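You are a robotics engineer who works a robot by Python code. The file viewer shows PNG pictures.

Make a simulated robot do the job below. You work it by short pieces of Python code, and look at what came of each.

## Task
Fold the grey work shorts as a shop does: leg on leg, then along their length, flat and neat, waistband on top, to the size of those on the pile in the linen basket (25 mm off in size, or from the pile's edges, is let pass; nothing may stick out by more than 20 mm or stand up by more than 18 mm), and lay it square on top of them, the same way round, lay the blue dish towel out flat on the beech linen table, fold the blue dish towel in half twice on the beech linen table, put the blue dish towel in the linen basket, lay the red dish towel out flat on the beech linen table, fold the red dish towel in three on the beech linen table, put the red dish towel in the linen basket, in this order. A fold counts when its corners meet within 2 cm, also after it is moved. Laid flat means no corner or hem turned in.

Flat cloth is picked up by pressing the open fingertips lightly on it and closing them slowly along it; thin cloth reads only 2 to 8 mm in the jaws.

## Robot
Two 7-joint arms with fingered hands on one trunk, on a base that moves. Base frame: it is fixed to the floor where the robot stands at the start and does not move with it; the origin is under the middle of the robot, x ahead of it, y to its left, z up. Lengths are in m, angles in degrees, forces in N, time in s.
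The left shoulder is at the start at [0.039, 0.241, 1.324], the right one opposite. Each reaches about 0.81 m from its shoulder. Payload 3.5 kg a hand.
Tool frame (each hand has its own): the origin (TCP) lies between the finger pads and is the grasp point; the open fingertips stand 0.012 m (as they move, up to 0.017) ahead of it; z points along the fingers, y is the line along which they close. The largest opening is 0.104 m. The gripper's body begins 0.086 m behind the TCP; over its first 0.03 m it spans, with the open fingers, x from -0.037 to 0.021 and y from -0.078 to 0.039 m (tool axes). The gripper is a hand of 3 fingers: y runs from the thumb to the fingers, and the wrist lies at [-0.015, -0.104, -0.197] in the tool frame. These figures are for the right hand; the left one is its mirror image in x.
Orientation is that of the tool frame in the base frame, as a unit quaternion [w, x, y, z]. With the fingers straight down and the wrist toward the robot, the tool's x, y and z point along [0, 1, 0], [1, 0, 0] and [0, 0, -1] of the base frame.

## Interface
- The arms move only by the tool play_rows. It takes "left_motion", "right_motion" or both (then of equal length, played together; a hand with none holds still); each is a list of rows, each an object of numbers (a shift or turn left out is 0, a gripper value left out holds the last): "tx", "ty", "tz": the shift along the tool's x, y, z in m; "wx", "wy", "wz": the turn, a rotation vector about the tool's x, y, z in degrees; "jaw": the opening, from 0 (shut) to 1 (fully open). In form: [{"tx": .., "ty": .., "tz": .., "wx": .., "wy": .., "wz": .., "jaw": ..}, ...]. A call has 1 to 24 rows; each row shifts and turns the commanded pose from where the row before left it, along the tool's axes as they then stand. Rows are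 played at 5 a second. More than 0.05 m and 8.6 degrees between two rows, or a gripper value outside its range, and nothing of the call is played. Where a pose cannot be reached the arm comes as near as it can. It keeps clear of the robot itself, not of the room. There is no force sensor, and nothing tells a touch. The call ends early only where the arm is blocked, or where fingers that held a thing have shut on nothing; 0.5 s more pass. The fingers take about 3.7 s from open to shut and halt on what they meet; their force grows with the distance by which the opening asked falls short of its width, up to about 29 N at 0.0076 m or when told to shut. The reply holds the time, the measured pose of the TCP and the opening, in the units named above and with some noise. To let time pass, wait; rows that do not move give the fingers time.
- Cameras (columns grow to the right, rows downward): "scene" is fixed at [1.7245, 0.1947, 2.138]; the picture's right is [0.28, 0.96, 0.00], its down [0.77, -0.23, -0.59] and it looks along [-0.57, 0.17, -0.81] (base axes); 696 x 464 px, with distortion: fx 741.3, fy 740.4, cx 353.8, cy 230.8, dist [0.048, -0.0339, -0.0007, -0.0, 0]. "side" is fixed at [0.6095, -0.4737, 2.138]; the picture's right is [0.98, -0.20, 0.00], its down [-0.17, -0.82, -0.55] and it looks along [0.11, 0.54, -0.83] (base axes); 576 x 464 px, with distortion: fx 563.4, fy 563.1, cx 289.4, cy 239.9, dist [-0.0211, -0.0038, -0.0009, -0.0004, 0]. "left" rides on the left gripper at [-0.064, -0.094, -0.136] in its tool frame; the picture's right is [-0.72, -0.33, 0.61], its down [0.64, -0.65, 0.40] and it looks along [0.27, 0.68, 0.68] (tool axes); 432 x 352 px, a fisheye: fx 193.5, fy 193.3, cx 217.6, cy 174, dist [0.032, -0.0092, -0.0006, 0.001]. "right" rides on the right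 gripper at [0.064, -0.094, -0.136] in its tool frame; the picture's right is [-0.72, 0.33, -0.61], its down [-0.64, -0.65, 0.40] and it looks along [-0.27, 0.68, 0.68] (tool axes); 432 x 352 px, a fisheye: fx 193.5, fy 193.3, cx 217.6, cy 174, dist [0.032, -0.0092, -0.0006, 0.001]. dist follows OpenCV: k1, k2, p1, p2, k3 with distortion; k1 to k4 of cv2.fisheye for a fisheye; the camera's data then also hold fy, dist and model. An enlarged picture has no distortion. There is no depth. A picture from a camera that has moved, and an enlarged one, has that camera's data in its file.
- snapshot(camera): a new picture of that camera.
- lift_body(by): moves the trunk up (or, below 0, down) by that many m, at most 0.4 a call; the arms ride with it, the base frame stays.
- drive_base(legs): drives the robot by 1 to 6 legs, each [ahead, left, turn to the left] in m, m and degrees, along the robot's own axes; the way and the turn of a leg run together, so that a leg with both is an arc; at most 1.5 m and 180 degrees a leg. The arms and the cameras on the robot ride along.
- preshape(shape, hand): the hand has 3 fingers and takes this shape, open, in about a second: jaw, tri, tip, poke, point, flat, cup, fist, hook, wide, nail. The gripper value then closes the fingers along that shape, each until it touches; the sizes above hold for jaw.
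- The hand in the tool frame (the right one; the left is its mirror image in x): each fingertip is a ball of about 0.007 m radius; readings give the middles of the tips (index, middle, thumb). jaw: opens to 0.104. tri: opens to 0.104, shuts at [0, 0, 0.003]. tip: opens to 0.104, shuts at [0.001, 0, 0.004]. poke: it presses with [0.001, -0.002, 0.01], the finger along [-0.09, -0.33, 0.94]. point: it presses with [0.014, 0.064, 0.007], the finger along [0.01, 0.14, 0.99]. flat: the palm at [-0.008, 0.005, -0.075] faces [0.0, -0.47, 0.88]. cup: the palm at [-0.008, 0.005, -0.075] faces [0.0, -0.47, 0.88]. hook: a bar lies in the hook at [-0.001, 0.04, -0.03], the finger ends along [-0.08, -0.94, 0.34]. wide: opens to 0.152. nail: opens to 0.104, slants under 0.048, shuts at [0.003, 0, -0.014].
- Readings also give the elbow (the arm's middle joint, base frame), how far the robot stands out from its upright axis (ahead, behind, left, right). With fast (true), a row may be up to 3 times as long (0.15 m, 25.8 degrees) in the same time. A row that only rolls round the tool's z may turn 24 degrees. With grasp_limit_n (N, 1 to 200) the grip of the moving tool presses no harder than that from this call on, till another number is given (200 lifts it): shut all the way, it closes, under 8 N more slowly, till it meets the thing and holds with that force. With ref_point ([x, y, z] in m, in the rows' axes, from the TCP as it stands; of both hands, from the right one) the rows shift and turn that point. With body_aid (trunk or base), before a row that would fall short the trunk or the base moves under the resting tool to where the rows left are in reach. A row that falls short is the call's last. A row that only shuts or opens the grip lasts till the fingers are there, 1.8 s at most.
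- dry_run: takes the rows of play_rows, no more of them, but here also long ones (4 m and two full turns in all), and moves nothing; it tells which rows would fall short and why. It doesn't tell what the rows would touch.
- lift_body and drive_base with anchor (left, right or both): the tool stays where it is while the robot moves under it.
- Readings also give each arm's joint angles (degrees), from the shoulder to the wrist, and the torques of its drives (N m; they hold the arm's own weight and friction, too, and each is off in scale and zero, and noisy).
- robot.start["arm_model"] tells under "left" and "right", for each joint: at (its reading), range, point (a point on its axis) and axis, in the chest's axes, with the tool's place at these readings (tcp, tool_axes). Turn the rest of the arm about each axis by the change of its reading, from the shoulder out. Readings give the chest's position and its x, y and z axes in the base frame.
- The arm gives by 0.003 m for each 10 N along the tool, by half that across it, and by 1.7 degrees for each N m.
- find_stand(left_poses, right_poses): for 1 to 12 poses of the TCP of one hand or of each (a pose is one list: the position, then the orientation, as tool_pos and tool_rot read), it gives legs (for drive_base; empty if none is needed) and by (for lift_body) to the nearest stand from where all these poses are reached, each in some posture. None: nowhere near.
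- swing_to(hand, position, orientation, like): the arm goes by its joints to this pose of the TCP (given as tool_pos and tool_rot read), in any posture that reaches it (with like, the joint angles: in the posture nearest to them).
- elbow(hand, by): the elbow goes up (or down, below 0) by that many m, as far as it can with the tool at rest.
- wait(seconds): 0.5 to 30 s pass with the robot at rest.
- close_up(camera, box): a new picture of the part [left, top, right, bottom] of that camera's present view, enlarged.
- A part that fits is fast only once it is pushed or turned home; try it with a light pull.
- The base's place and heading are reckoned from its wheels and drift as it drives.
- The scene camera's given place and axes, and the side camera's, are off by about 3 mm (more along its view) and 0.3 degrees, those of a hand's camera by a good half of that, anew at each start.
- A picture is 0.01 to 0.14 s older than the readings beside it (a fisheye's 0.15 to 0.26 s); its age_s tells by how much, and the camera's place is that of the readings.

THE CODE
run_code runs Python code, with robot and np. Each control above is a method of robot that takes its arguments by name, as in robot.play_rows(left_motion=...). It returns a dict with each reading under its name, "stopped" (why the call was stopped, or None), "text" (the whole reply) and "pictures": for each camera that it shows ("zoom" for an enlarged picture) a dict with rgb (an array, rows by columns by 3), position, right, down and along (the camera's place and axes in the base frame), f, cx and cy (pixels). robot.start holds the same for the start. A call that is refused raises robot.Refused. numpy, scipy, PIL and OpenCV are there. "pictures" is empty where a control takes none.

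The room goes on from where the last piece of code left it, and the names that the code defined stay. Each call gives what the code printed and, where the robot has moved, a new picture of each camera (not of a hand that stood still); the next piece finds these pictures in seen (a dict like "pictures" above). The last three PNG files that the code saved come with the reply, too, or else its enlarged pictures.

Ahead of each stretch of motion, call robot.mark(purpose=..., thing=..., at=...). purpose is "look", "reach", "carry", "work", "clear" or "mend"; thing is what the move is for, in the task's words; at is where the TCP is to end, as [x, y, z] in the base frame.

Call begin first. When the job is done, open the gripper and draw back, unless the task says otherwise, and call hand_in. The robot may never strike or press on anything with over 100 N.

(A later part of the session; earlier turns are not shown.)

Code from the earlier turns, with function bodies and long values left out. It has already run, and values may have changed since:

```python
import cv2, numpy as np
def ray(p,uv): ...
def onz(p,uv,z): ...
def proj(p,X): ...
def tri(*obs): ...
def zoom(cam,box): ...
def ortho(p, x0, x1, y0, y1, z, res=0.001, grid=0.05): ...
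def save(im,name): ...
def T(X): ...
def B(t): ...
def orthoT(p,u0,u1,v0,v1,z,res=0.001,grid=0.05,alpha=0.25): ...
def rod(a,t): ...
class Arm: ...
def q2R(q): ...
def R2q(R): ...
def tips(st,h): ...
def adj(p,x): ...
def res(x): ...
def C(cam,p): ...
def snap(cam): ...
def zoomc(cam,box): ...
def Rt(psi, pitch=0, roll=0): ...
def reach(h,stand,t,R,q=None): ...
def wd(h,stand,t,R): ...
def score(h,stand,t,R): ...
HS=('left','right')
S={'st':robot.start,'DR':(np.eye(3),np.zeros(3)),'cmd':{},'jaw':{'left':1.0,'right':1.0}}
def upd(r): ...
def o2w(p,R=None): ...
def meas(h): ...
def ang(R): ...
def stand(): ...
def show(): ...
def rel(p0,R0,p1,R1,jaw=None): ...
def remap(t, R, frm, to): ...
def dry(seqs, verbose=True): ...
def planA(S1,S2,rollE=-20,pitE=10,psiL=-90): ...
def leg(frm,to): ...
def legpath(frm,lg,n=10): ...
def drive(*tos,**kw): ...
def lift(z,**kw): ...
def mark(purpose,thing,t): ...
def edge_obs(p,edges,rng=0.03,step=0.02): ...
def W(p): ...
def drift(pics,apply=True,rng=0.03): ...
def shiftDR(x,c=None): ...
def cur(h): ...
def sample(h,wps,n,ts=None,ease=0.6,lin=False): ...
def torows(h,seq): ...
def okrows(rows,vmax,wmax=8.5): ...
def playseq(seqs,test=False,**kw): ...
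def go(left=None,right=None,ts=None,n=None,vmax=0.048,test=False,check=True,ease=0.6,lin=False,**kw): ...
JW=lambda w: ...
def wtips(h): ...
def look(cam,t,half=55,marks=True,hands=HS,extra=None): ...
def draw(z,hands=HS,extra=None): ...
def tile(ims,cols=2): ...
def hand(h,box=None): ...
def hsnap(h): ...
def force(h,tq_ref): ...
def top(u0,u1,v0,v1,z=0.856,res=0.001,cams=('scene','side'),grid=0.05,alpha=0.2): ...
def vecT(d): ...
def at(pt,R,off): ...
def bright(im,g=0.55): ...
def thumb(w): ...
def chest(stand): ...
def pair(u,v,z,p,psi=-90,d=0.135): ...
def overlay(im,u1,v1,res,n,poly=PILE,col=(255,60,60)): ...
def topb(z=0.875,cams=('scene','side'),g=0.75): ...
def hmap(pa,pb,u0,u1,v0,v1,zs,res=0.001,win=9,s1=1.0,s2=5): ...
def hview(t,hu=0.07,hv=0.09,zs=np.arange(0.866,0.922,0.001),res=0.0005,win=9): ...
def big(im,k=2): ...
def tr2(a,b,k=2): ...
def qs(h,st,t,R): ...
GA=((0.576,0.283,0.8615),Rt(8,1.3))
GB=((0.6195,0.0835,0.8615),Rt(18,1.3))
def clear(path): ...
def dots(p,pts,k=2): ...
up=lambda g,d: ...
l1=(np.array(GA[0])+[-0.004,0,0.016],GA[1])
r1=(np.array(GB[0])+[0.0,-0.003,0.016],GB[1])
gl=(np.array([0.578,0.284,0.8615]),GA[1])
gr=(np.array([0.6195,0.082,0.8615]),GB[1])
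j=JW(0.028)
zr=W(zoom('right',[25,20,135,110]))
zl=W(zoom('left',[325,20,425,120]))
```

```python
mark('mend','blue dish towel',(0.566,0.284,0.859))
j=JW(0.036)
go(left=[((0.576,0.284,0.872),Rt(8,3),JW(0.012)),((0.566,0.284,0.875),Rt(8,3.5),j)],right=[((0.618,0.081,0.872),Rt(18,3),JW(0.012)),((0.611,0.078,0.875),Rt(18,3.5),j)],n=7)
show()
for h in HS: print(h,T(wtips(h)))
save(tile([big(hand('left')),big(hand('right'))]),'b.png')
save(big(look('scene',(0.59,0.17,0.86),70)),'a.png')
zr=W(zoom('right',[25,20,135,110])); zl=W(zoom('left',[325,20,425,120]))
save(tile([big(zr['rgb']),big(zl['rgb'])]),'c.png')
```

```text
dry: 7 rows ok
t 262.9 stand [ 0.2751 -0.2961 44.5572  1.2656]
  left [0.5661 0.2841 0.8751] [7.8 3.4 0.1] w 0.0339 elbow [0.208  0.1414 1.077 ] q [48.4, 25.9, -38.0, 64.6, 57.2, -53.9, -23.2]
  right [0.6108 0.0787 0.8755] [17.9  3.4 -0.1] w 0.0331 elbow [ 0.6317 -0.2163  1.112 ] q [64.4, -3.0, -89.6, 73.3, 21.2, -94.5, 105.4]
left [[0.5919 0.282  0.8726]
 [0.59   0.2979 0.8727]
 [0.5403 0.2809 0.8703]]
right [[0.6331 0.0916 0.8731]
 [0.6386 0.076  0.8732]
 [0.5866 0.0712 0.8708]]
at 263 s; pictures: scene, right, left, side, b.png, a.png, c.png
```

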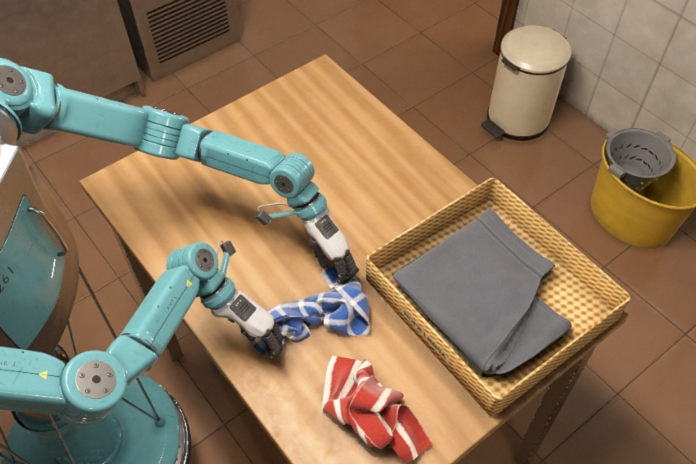

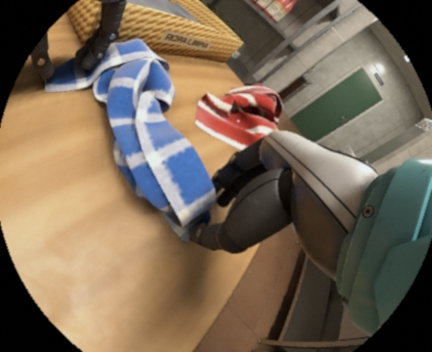

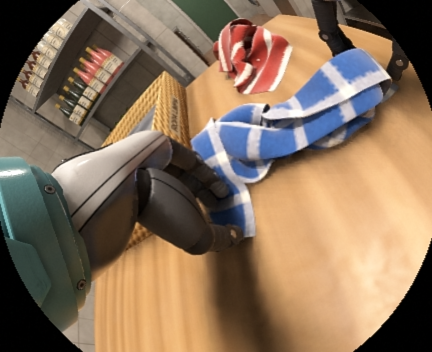

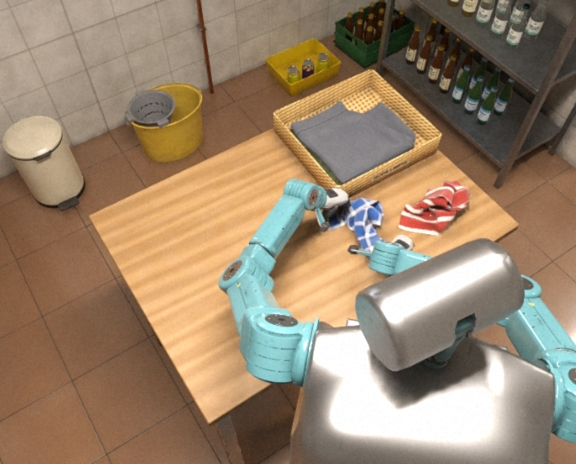

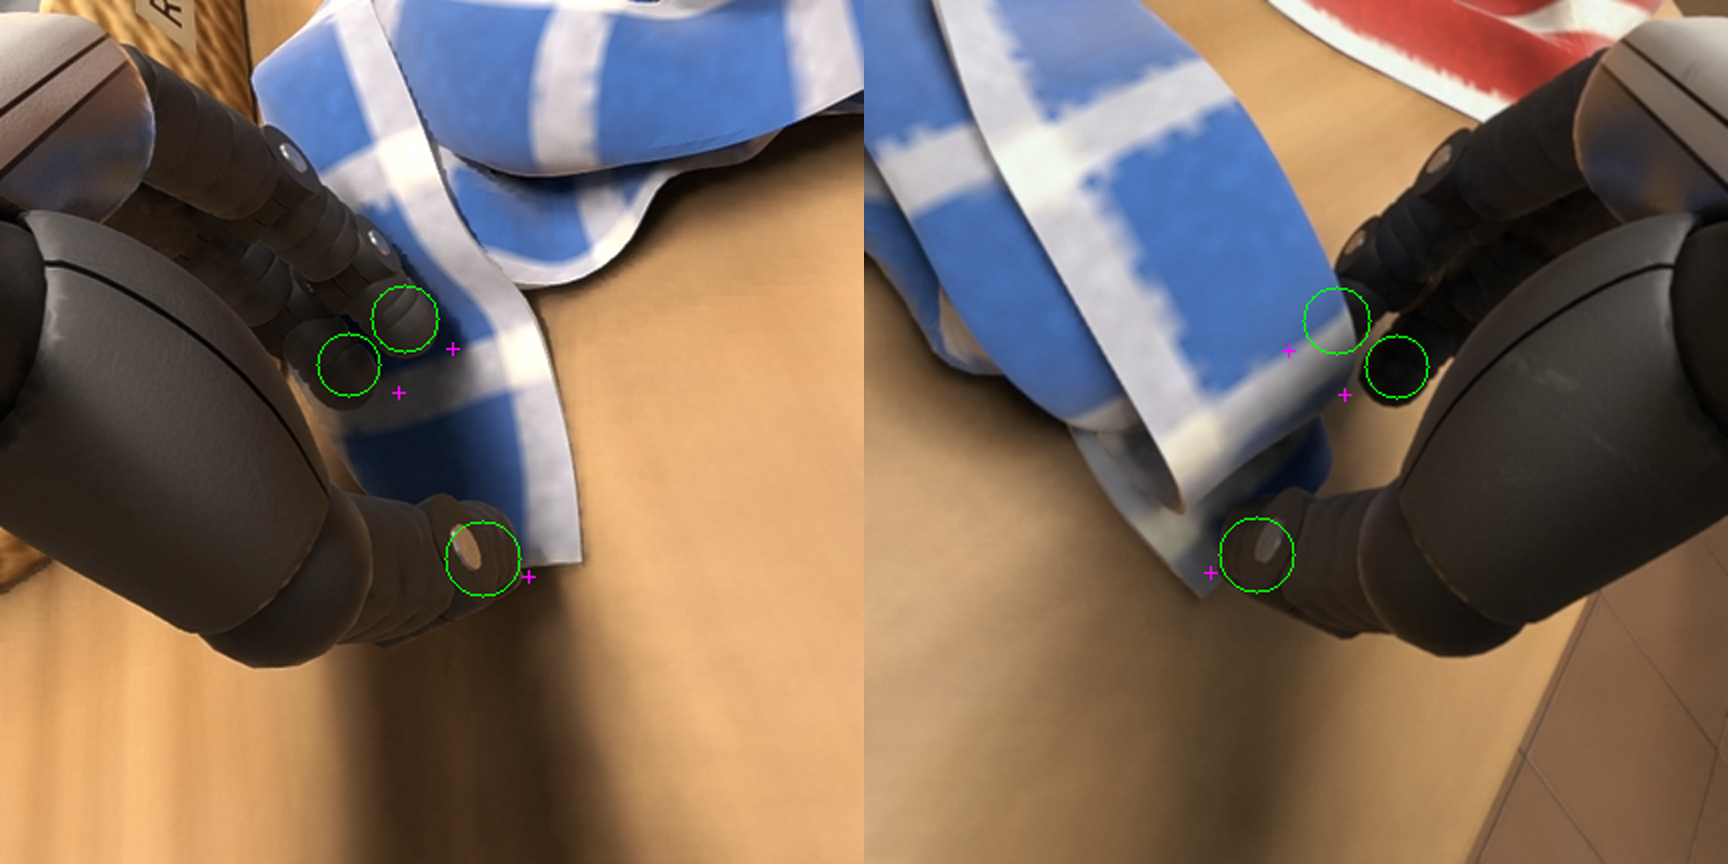

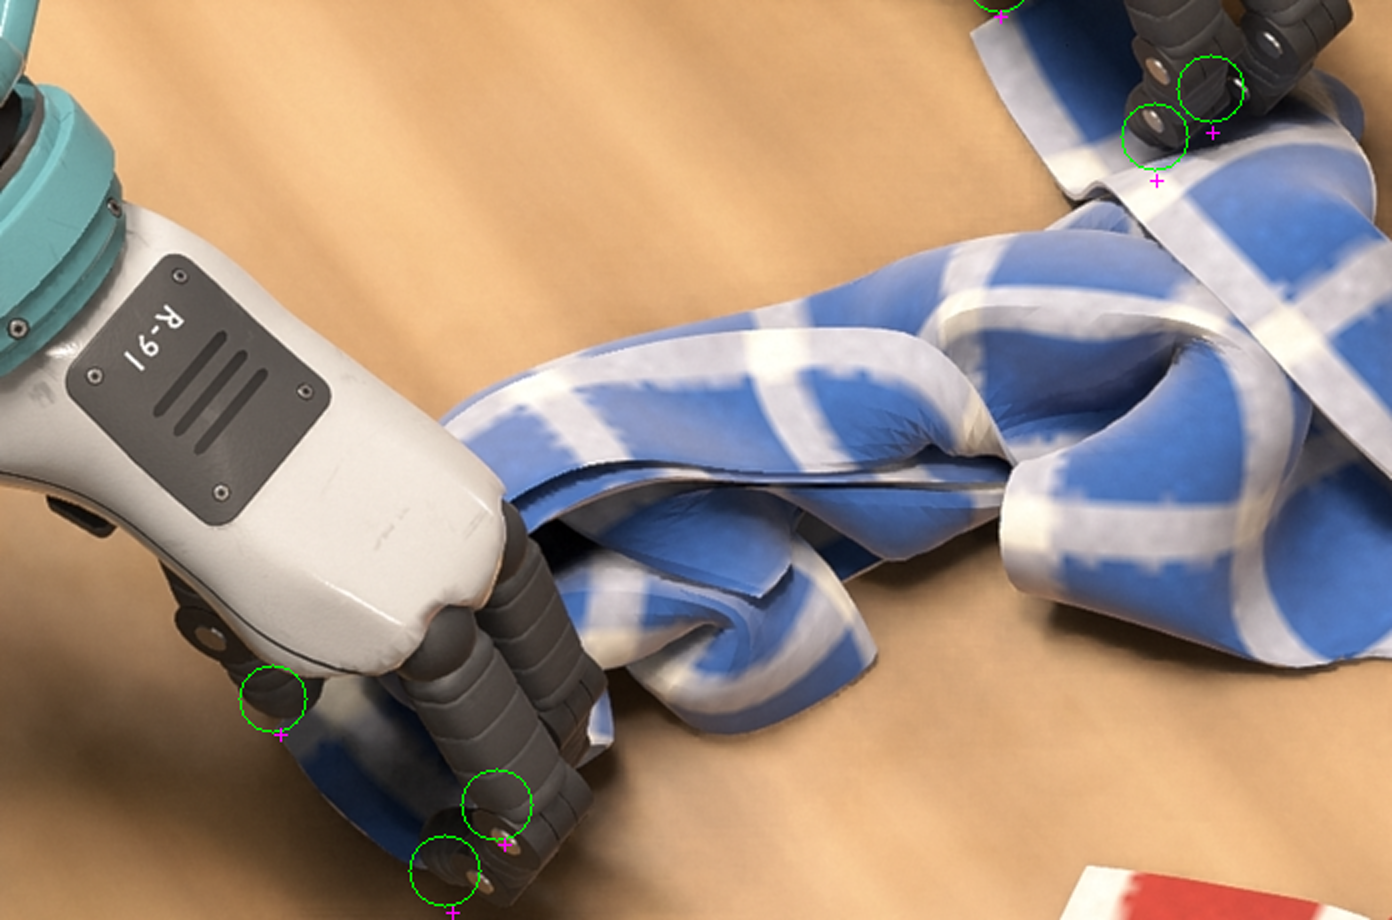

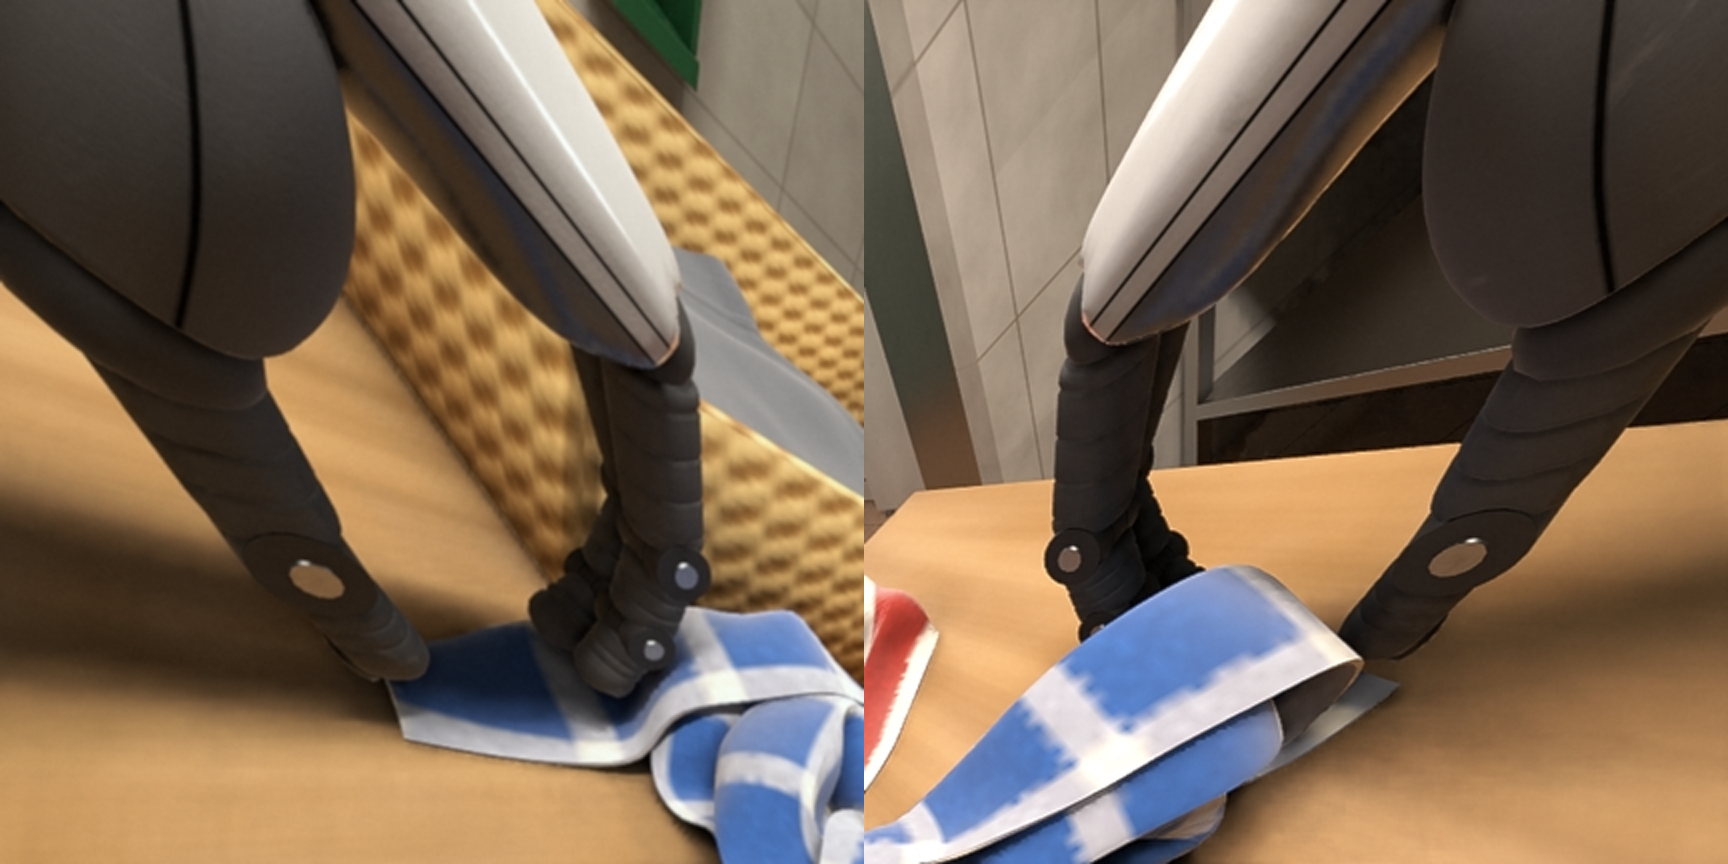

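```python
gl=(np.array([0.5725,0.284,0.860]),Rt(8,3.2)); gr=(np.array([0.614,0.082,0.860]),Rt(18,3.2))
for h in HS: print(h,S['st'][h+'_fingertips'])
go(left=[(gl[0]+[-0.001,0,0.008],gl[1],j),gl+(j,)],right=[(gr[0]+[-0.001,-0.001,0.008],gr[1],j),gr+(j,)],n=4)
show()
for h in HS: print(h,T(wtips(h)),S['st'][h+'_fingertips'])
save(tile([big(hand('left')),big(hand('right'))]),'b.png')
zr=W(zoom('right',[25,20,135,110])); zl=W(zoom('left',[325,20,425,120]))
save(tile([big(zr['rgb']),big(zl['rgb'])]),'c.png')
```

```text
left [[-0.0056, 0.025, 0.004], [0.0104, 0.0253, 0.0039], [0.0004, -0.0263, 0.0032]]
right [[0.0055, 0.025, 0.0039], [-0.0111, 0.0255, 0.0038], [0.0003, -0.0256, 0.0032]]
dry: 4 rows ok
t 264.2 stand [ 0.2751 -0.2961 44.5572  1.2657]
  left [0.5723 0.2844 0.8634] [7.8 3.2 0. ] w 0.0351 elbow [0.2185 0.138  1.077 ] q [49.2, 23.8, -38.3, 60.1, 57.6, -52.3, -25.6]
  right [0.6129 0.0825 0.8638] [17.9  3.3  0. ] w 0.0355 elbow [ 0.626  -0.2144  1.108 ] q [63.5, -4.0, -89.8, 69.8, 20.5, -91.9, 105.0]
left [[0.598  0.2823 0.8608]
 [0.5962 0.2981 0.8609]
 [0.5464 0.2813 0.8587]] [[-0.0056, 0.025, 0.004], [0.0104, 0.0253, 0.0039], [0.0004, -0.0263, 0.0032]]
right [[0.6352 0.0955 0.8614]
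 [0.6407 0.0798 0.8615]
 [0.5894 0.0738 0.8593]] [[0.0055, 0.025, 0.0039], [-0.0111, 0.0255, 0.0038], [-0.0011, -0.0253, 0.003]]
at 264 s; pictures: scene, right, left, side, b.png, c.png
```

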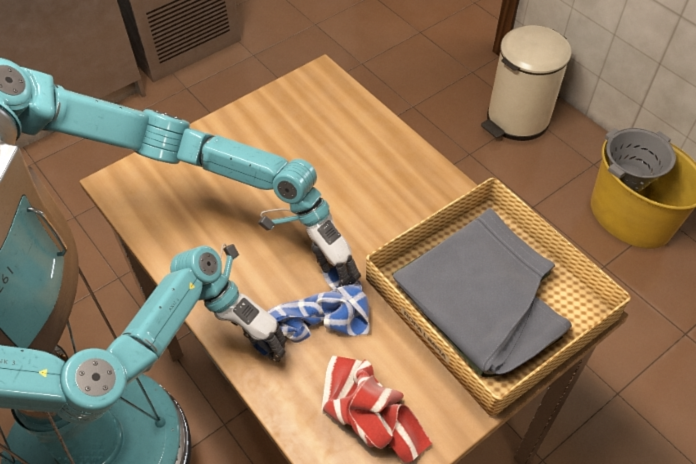

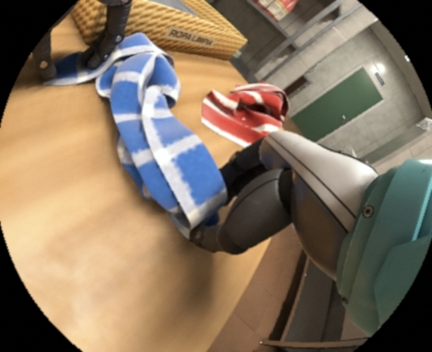

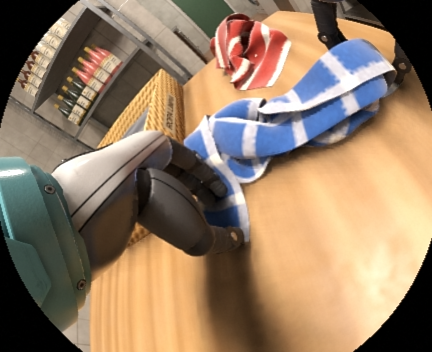

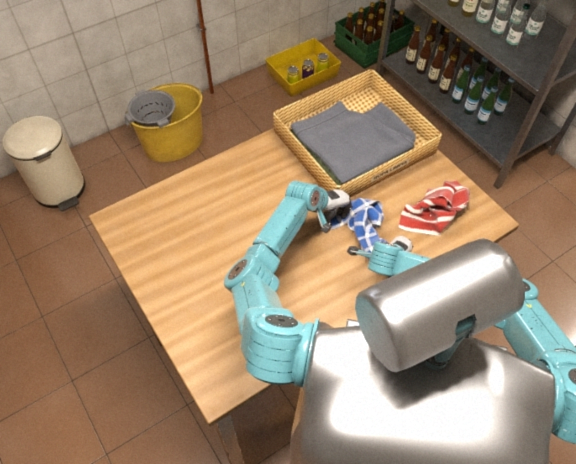

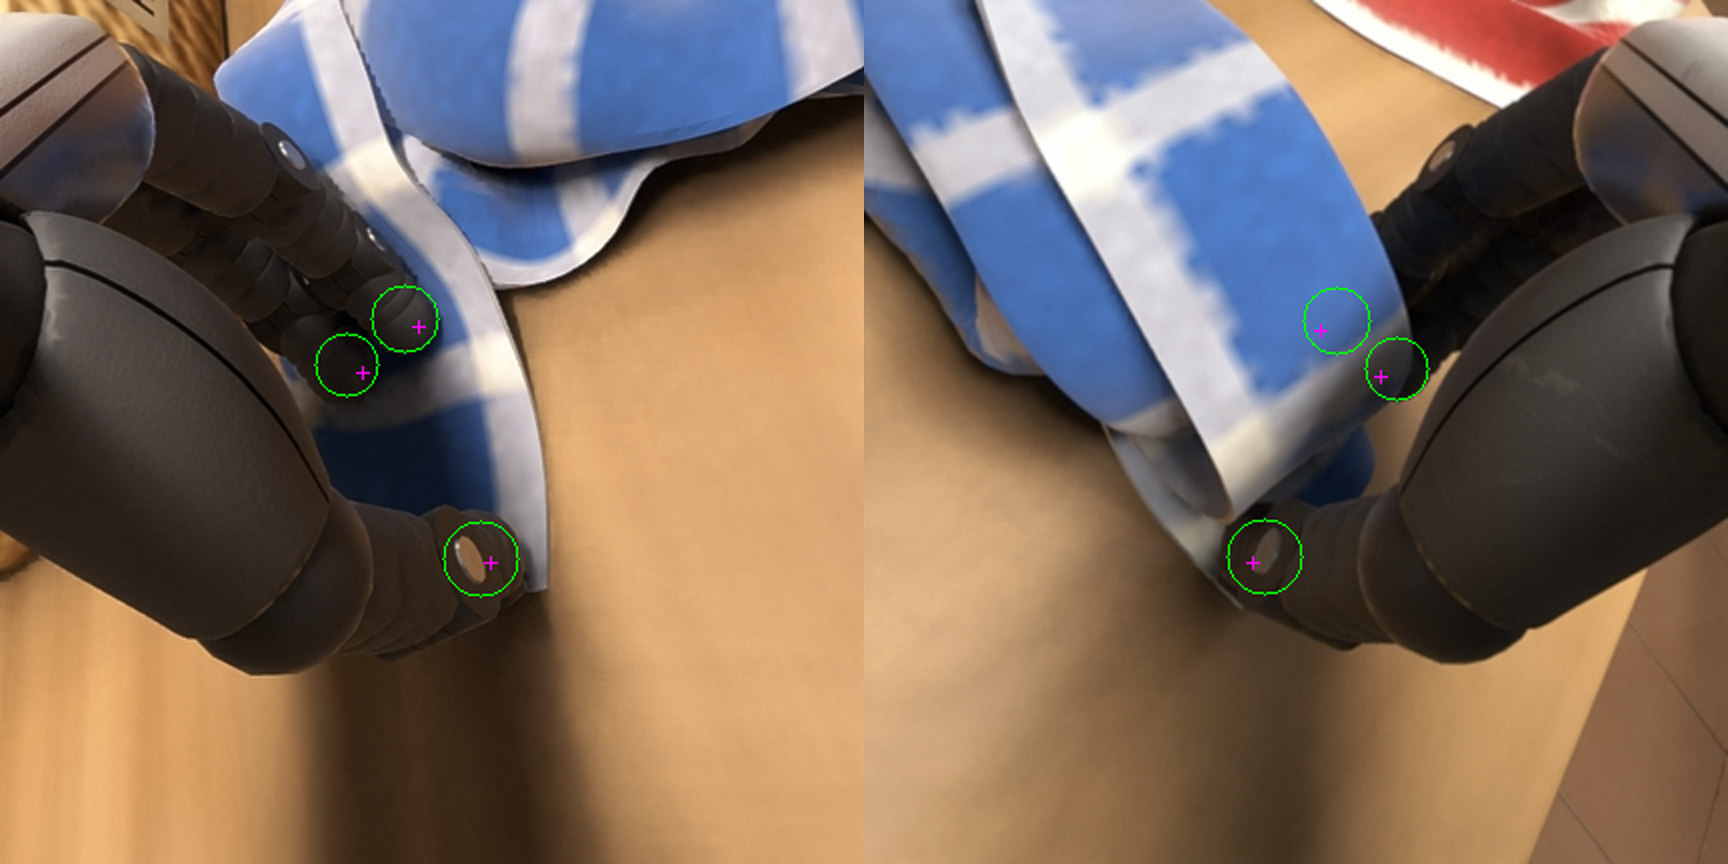

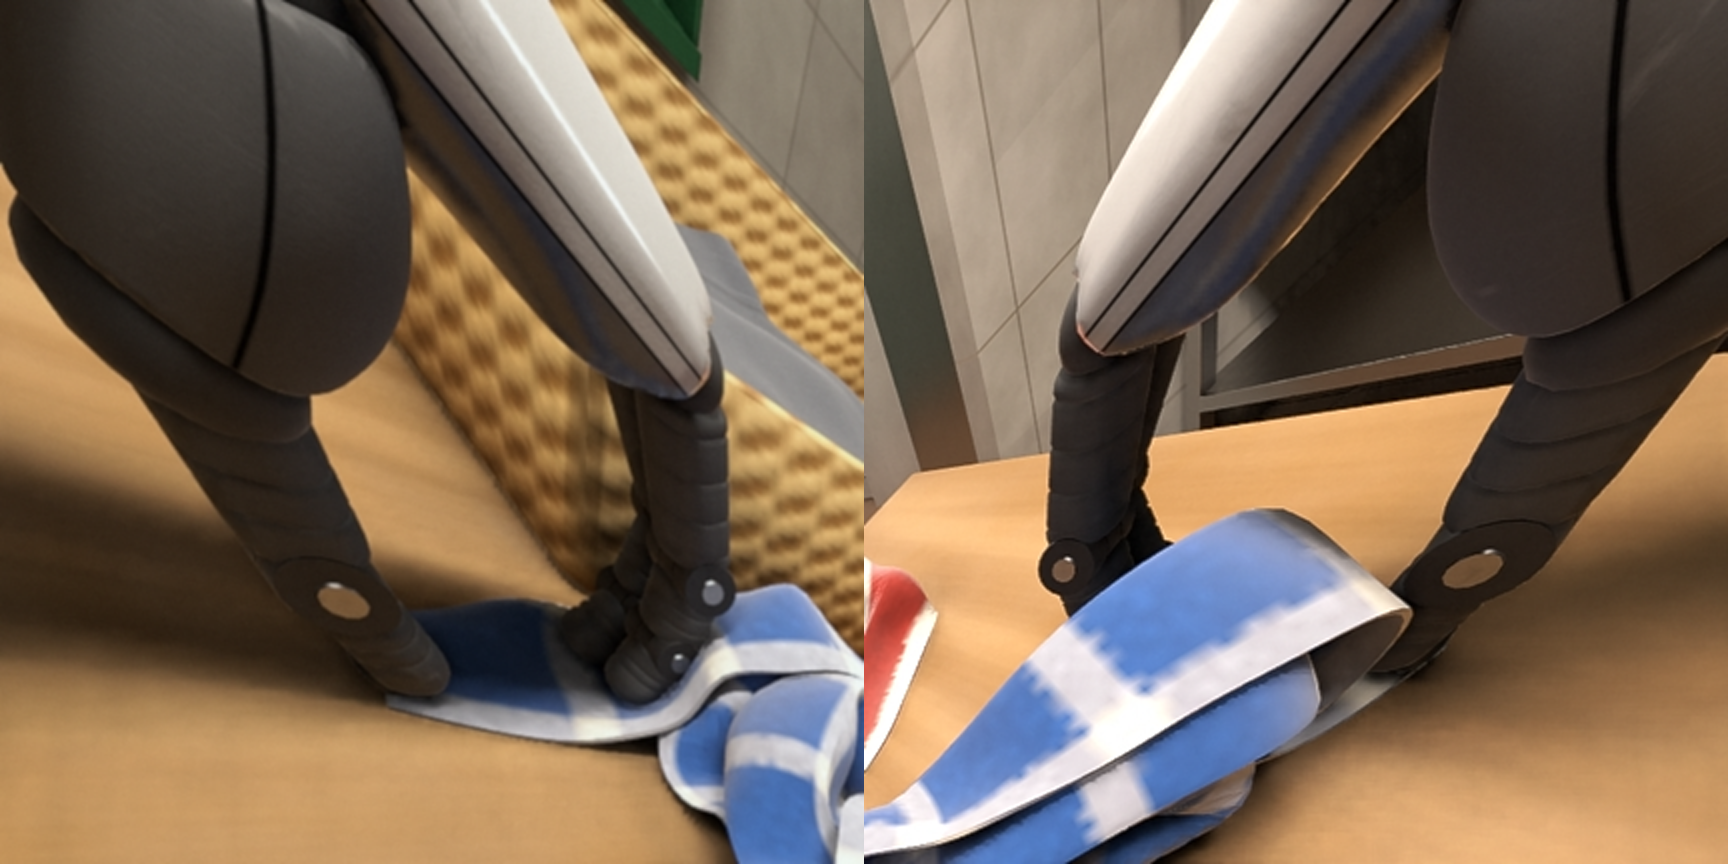

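```python
gl=(np.array([0.5725,0.284,0.8595]),Rt(8,1.5)); gr=(np.array([0.614,0.082,0.8595]),Rt(18,1.5))
j2=JW(0.026)
go(left=[gl+(j,),gl+(j2,)],right=[gr+(j,),gr+(j2,)],ts=[1,4],n=4,lin=True,ease=0)
show()
for h in HS: print(h,T(wtips(h)),S['st'][h+'_fingertips'])
save(tile([big(hand('left')),big(hand('right'))]),'b.png')
zr=W(zoom('right',[25,20,135,110])); zl=W(zoom('left',[325,20,425,120]))
save(tile([big(zr['rgb']),big(zl['rgb'])]),'c.png')
```

```text
dry: 4 rows ok
t 265.9 stand [ 0.2751 -0.2961 44.5572  1.2657]
  left [0.5727 0.2838 0.8624] [7.7 1.6 0.1] w 0.0265 elbow [0.2238 0.1383 1.08  ] q [50.2, 23.2, -39.1, 59.1, 56.7, -53.5, -24.9]
  right [0.614  0.0829 0.8633] [17.9  1.5  0.1] w 0.0242 elbow [ 0.6276 -0.216   1.109 ] q [63.5, -3.6, -88.7, 69.5, 21.8, -91.1, 103.9]
left [[0.5913 0.2798 0.8592]
 [0.5911 0.2966 0.8594]
 [0.5528 0.2822 0.8599]] [[-0.0064, 0.0179, 0.0037], [0.0103, 0.0199, 0.0036], [0.0011, -0.0199, 0.0019]]
right [[0.6309 0.0945 0.86  ]
 [0.6362 0.0793 0.8598]
 [0.5944 0.077  0.8594]] [[0.0058, 0.0196, 0.0038], [-0.0103, 0.02, 0.004], [0.0004, -0.0205, 0.0034]]
at 266 s; pictures: scene, right, left, side, b.png, c.png
```

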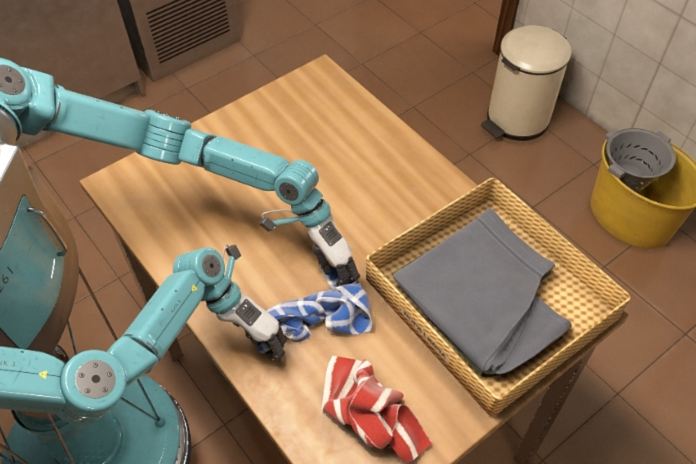

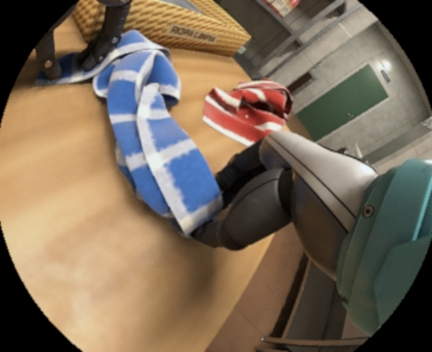

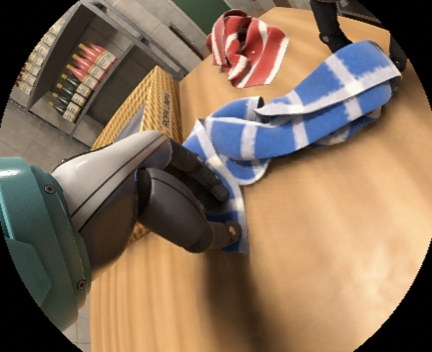

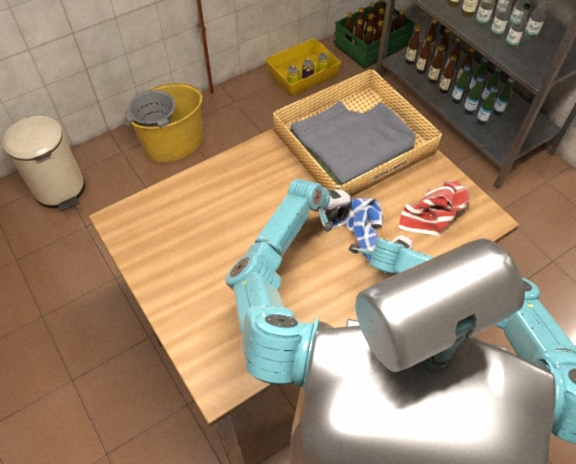

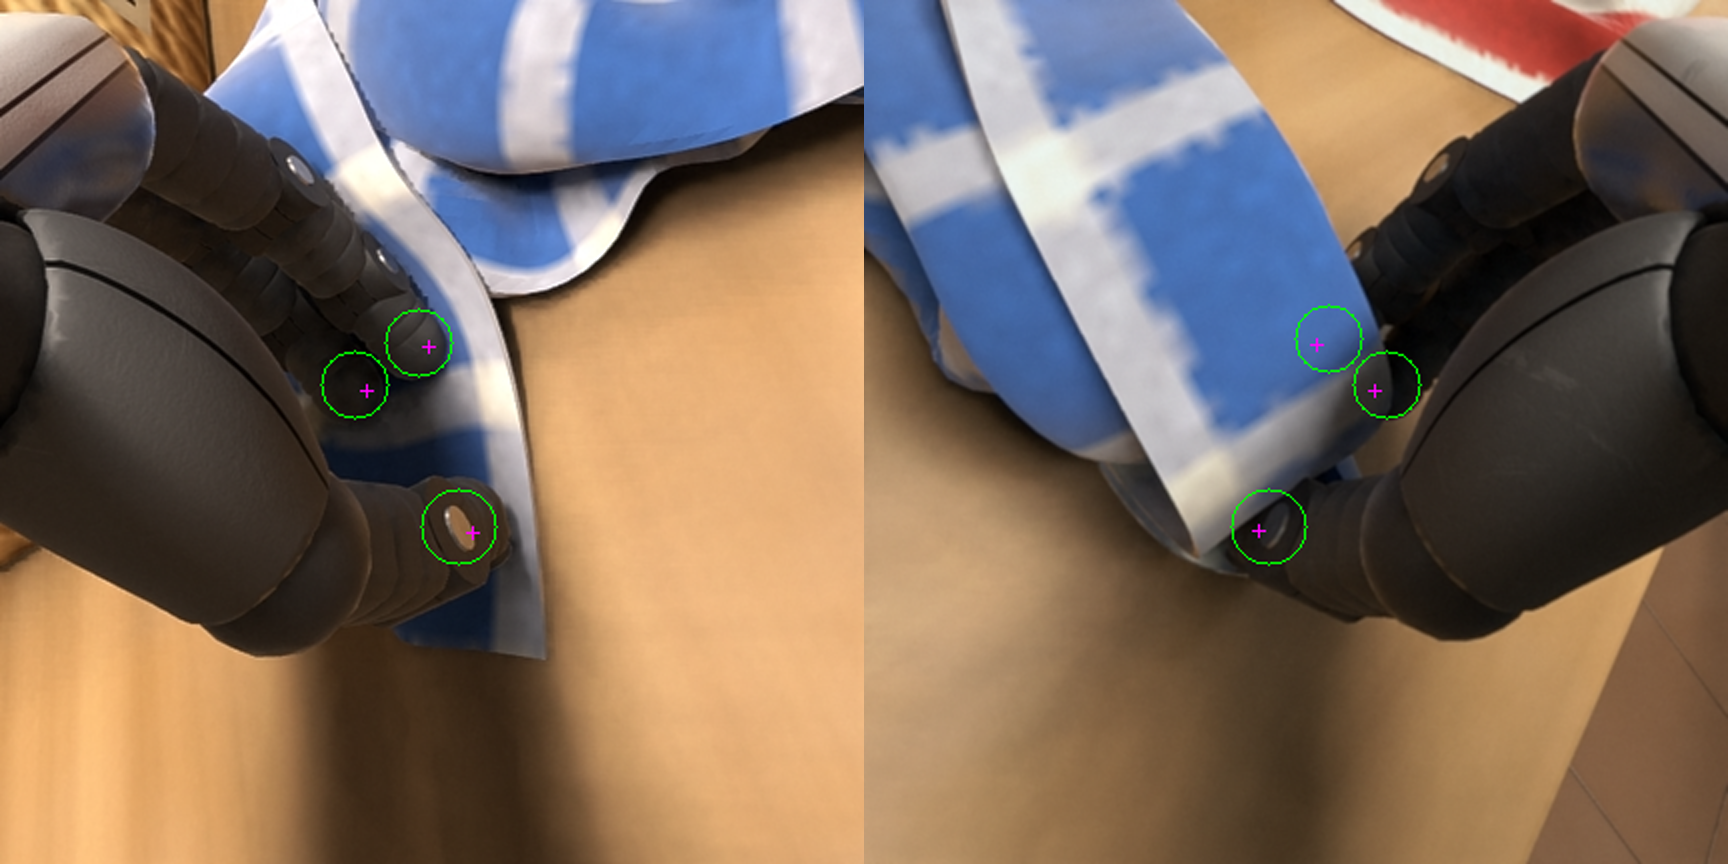

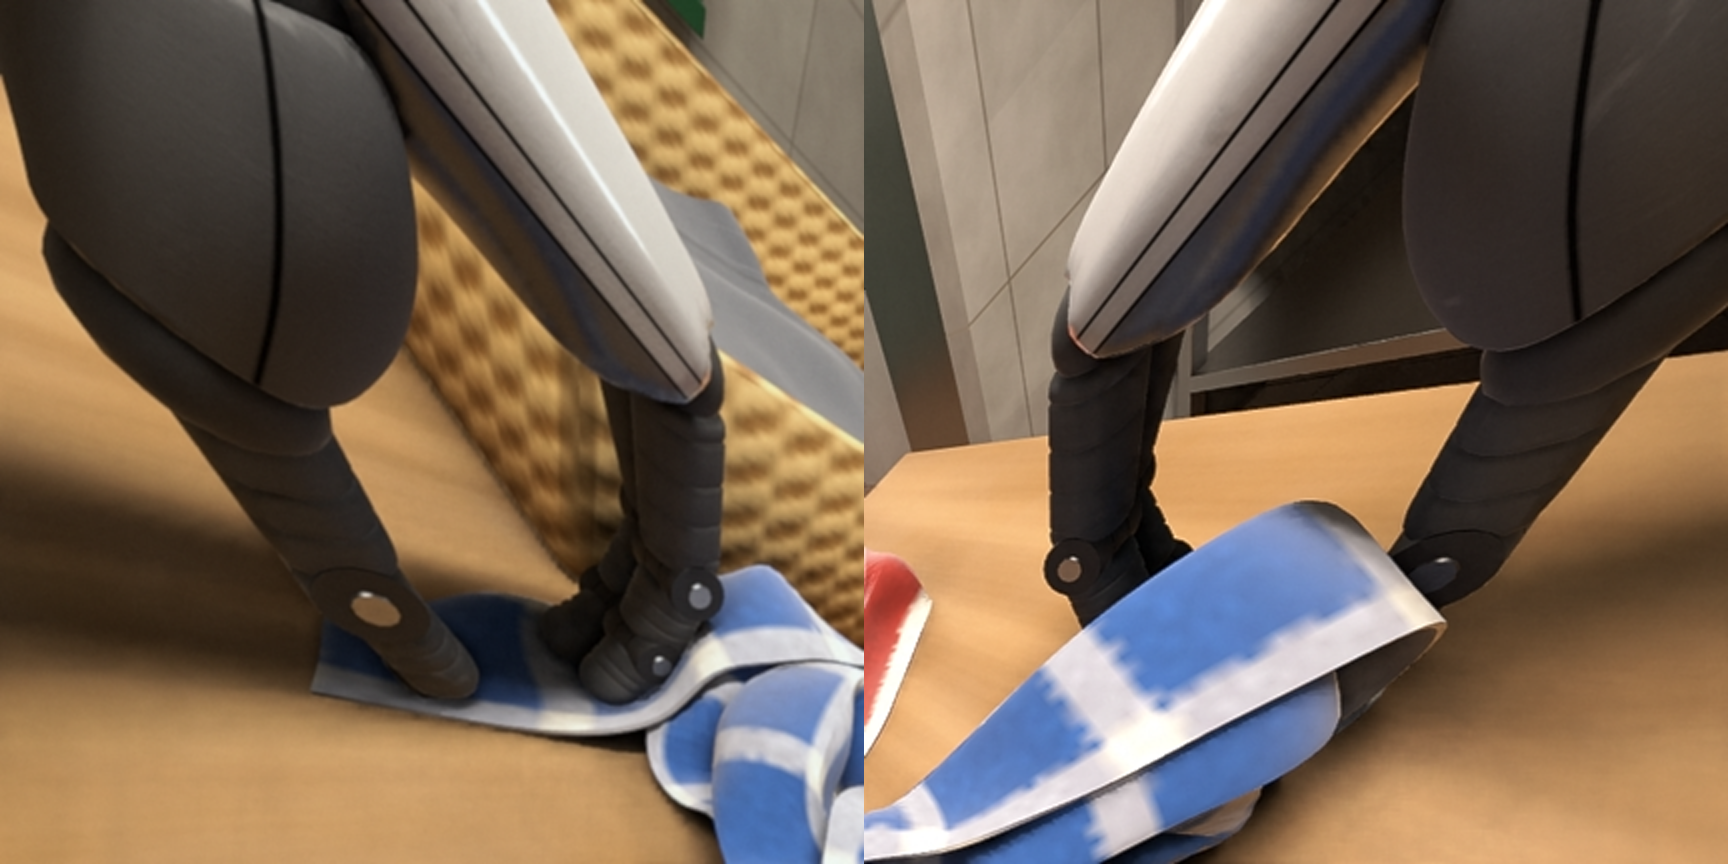

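```python
save(big(look('scene',(0.61,0.085,0.86),30,marks=True)),'a.png')
save(big(look('scene',(0.57,0.285,0.86),30,marks=True)),'b.png')
save(big(look('side',(0.57,0.285,0.86),30,marks=True)),'c.png')
```

```text
at 266 s; pictures: a.png, b.png, c.png
```

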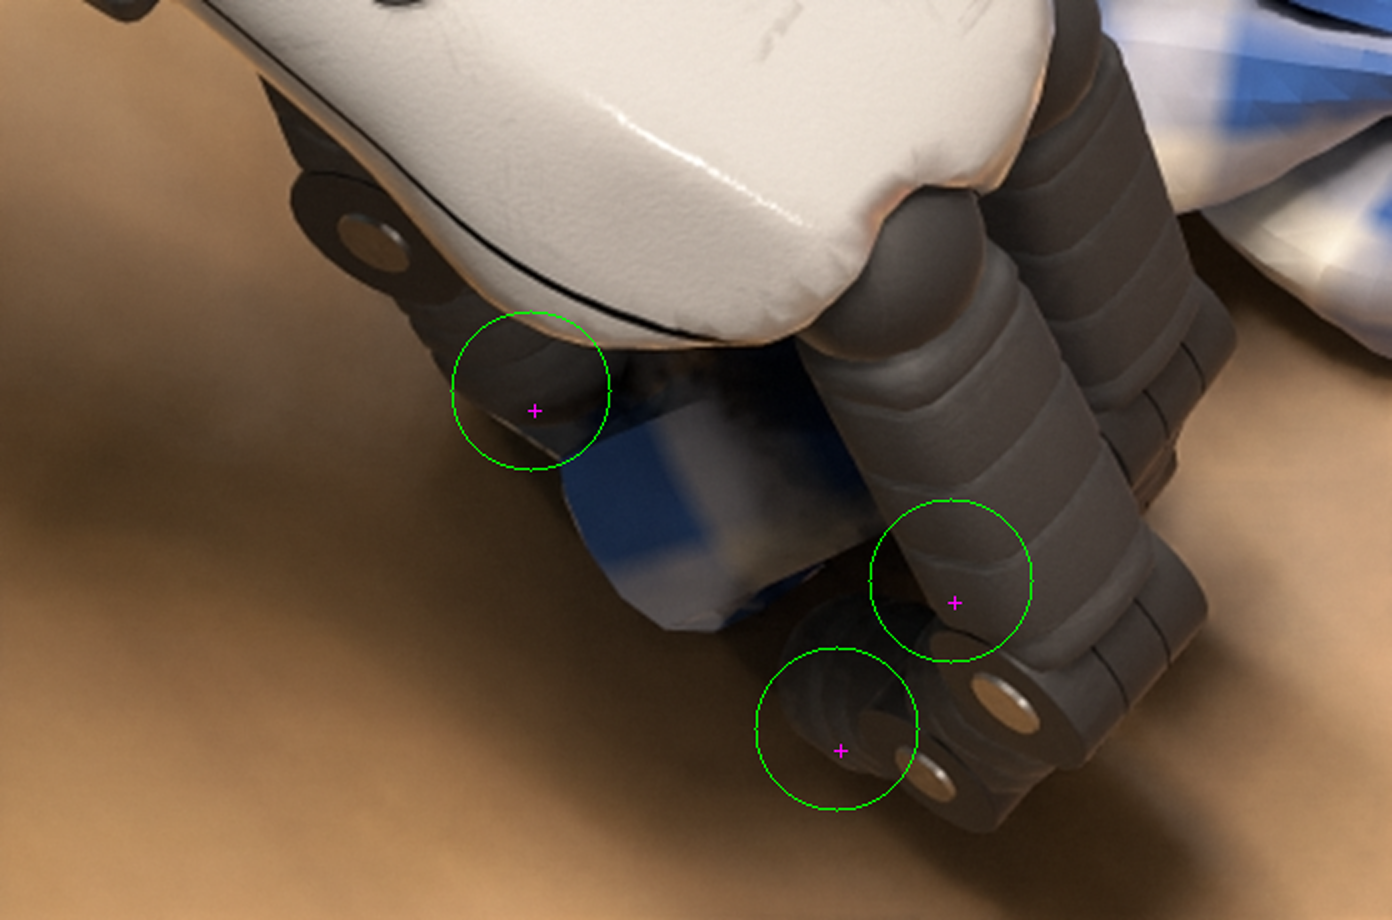

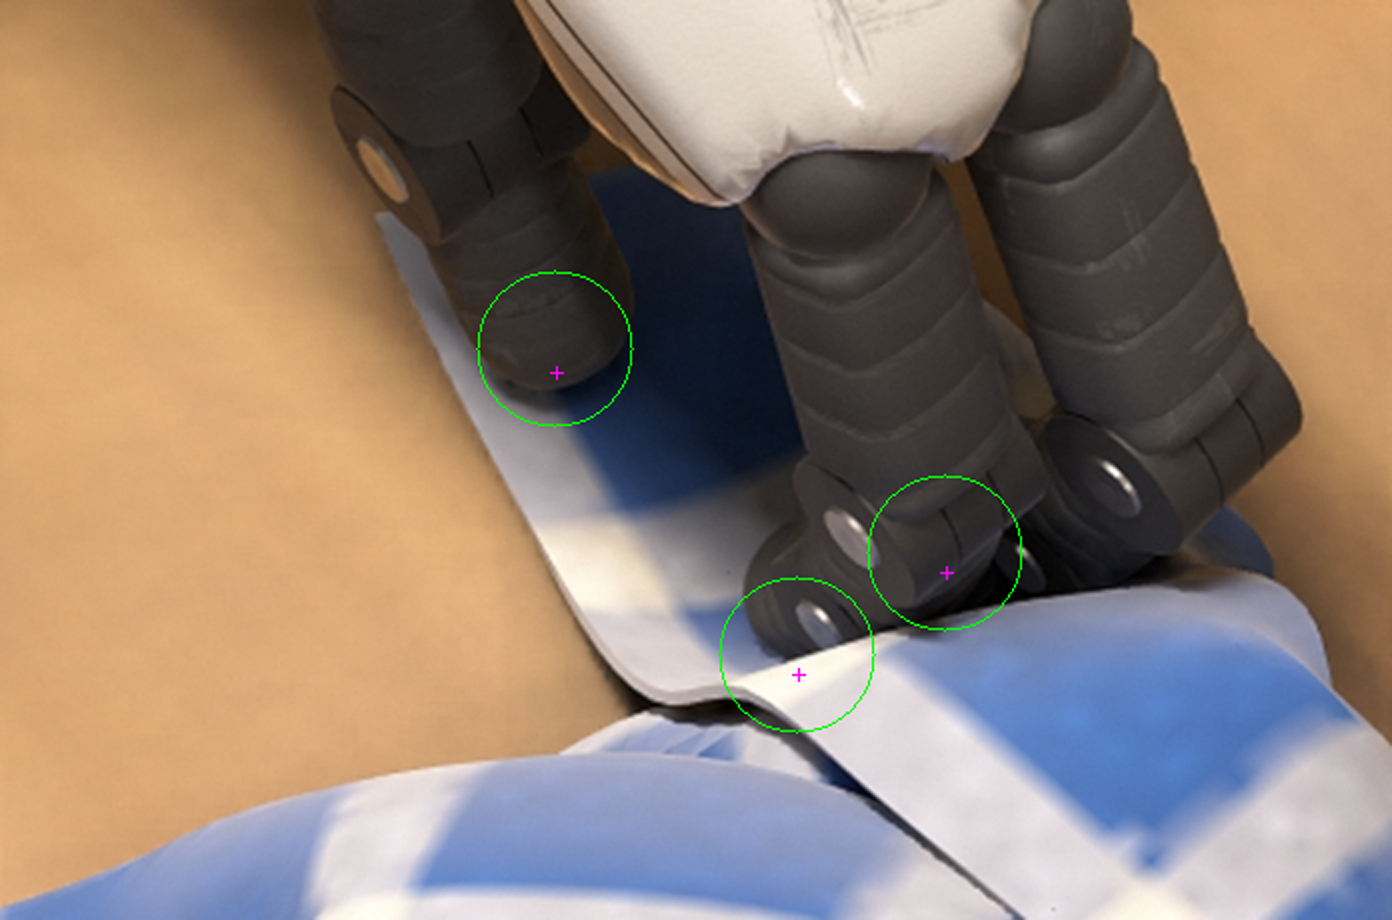

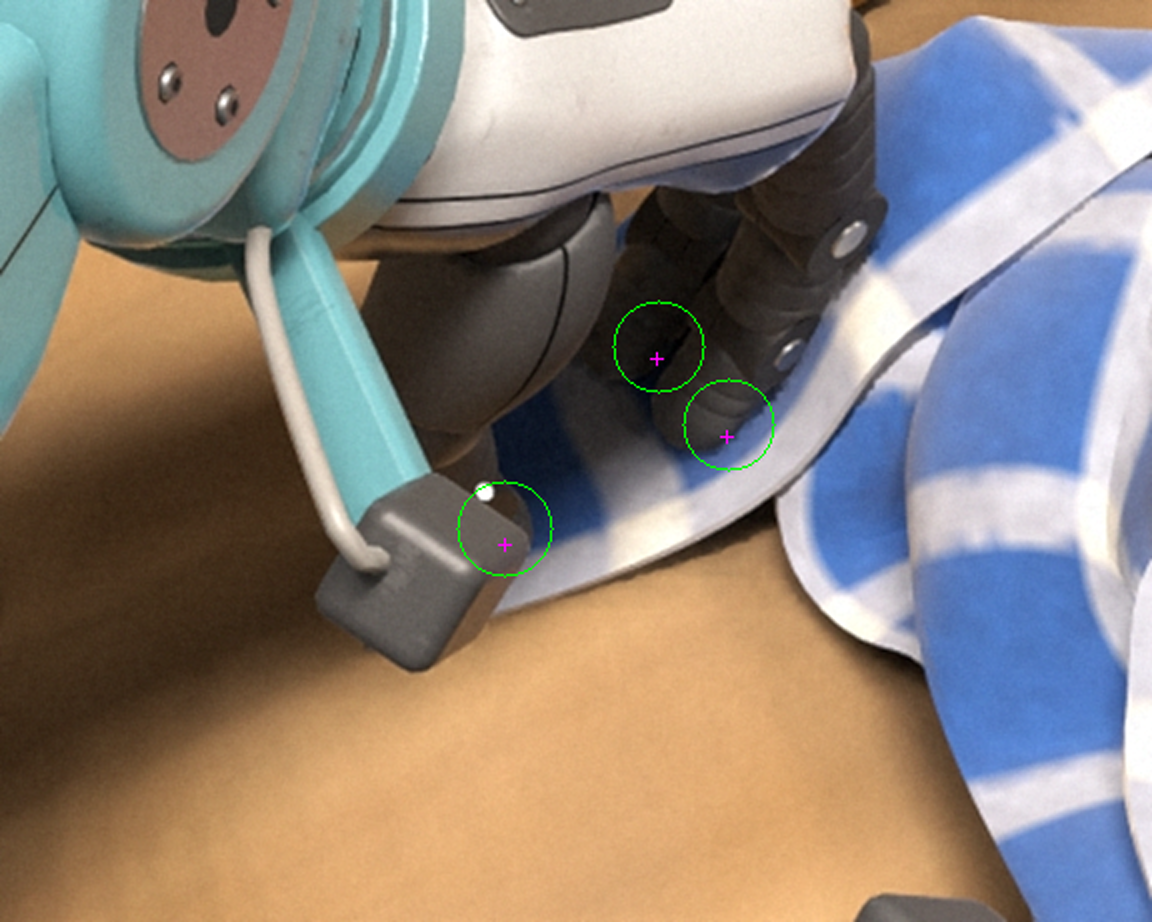

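```python
p0=np.array([0.5665,0.283,0.859])
go(left=[(p0,Rt(8,1.5),JW(0.038)),(p0,Rt(8,2.3),JW(0.038)),(p0,Rt(8,2.9),JW(0.024))],
   right=[gr+(JW(0.016),),gr+(JW(0.012),),gr+(0,)],ts=[3,4,9],n=9,lin=True,ease=0)
show()
for h in HS: print(h,T(wtips(h)),S['st'][h+'_fingertips'])
save(tile([big(hand('left')),big(hand('right'))]),'b.png')
zr=W(zoom('right',[25,20,135,110])); 
save(tile([big(zr['rgb']),big(look('scene',(0.61,0.085,0.86),30,marks=False))[:,200:1100]]),'c.png')
```

```text
dry: 9 rows ok
t 268.4 stand [ 0.2751 -0.2961 44.5572  1.2656]
  left [0.5674 0.2825 0.8611] [7.8 2.9 0.1] w 0.0207 elbow [0.2131 0.1377 1.075 ] q [48.3, 24.6, -38.4, 61.7, 57.2, -52.6, -24.9]
  right [0.6136 0.0824 0.8614] [17.9  1.6  0.1] w 0.0101 elbow [ 0.6276 -0.216   1.108 ] q [63.4, -3.6, -88.9, 69.3, 21.7, -91.0, 104.0]
left [[0.5828 0.2779 0.8597]
 [0.5814 0.2955 0.8593]
 [0.5599 0.2807 0.8608]] [[-0.0067, 0.0145, 0.0021], [0.011, 0.0155, 0.0026], [-0.0008, -0.0077, -0.0001]]
right [[0.62   0.0907 0.8584]
 [0.6264 0.0754 0.858 ]
 [0.6075 0.0819 0.8605]] [[0.0059, 0.0086, 0.0033], [-0.0106, 0.0099, 0.0037], [0.0014, -0.006, 0.0007]]
at 269 s; pictures: scene, right, left, side, b.png, c.png
```

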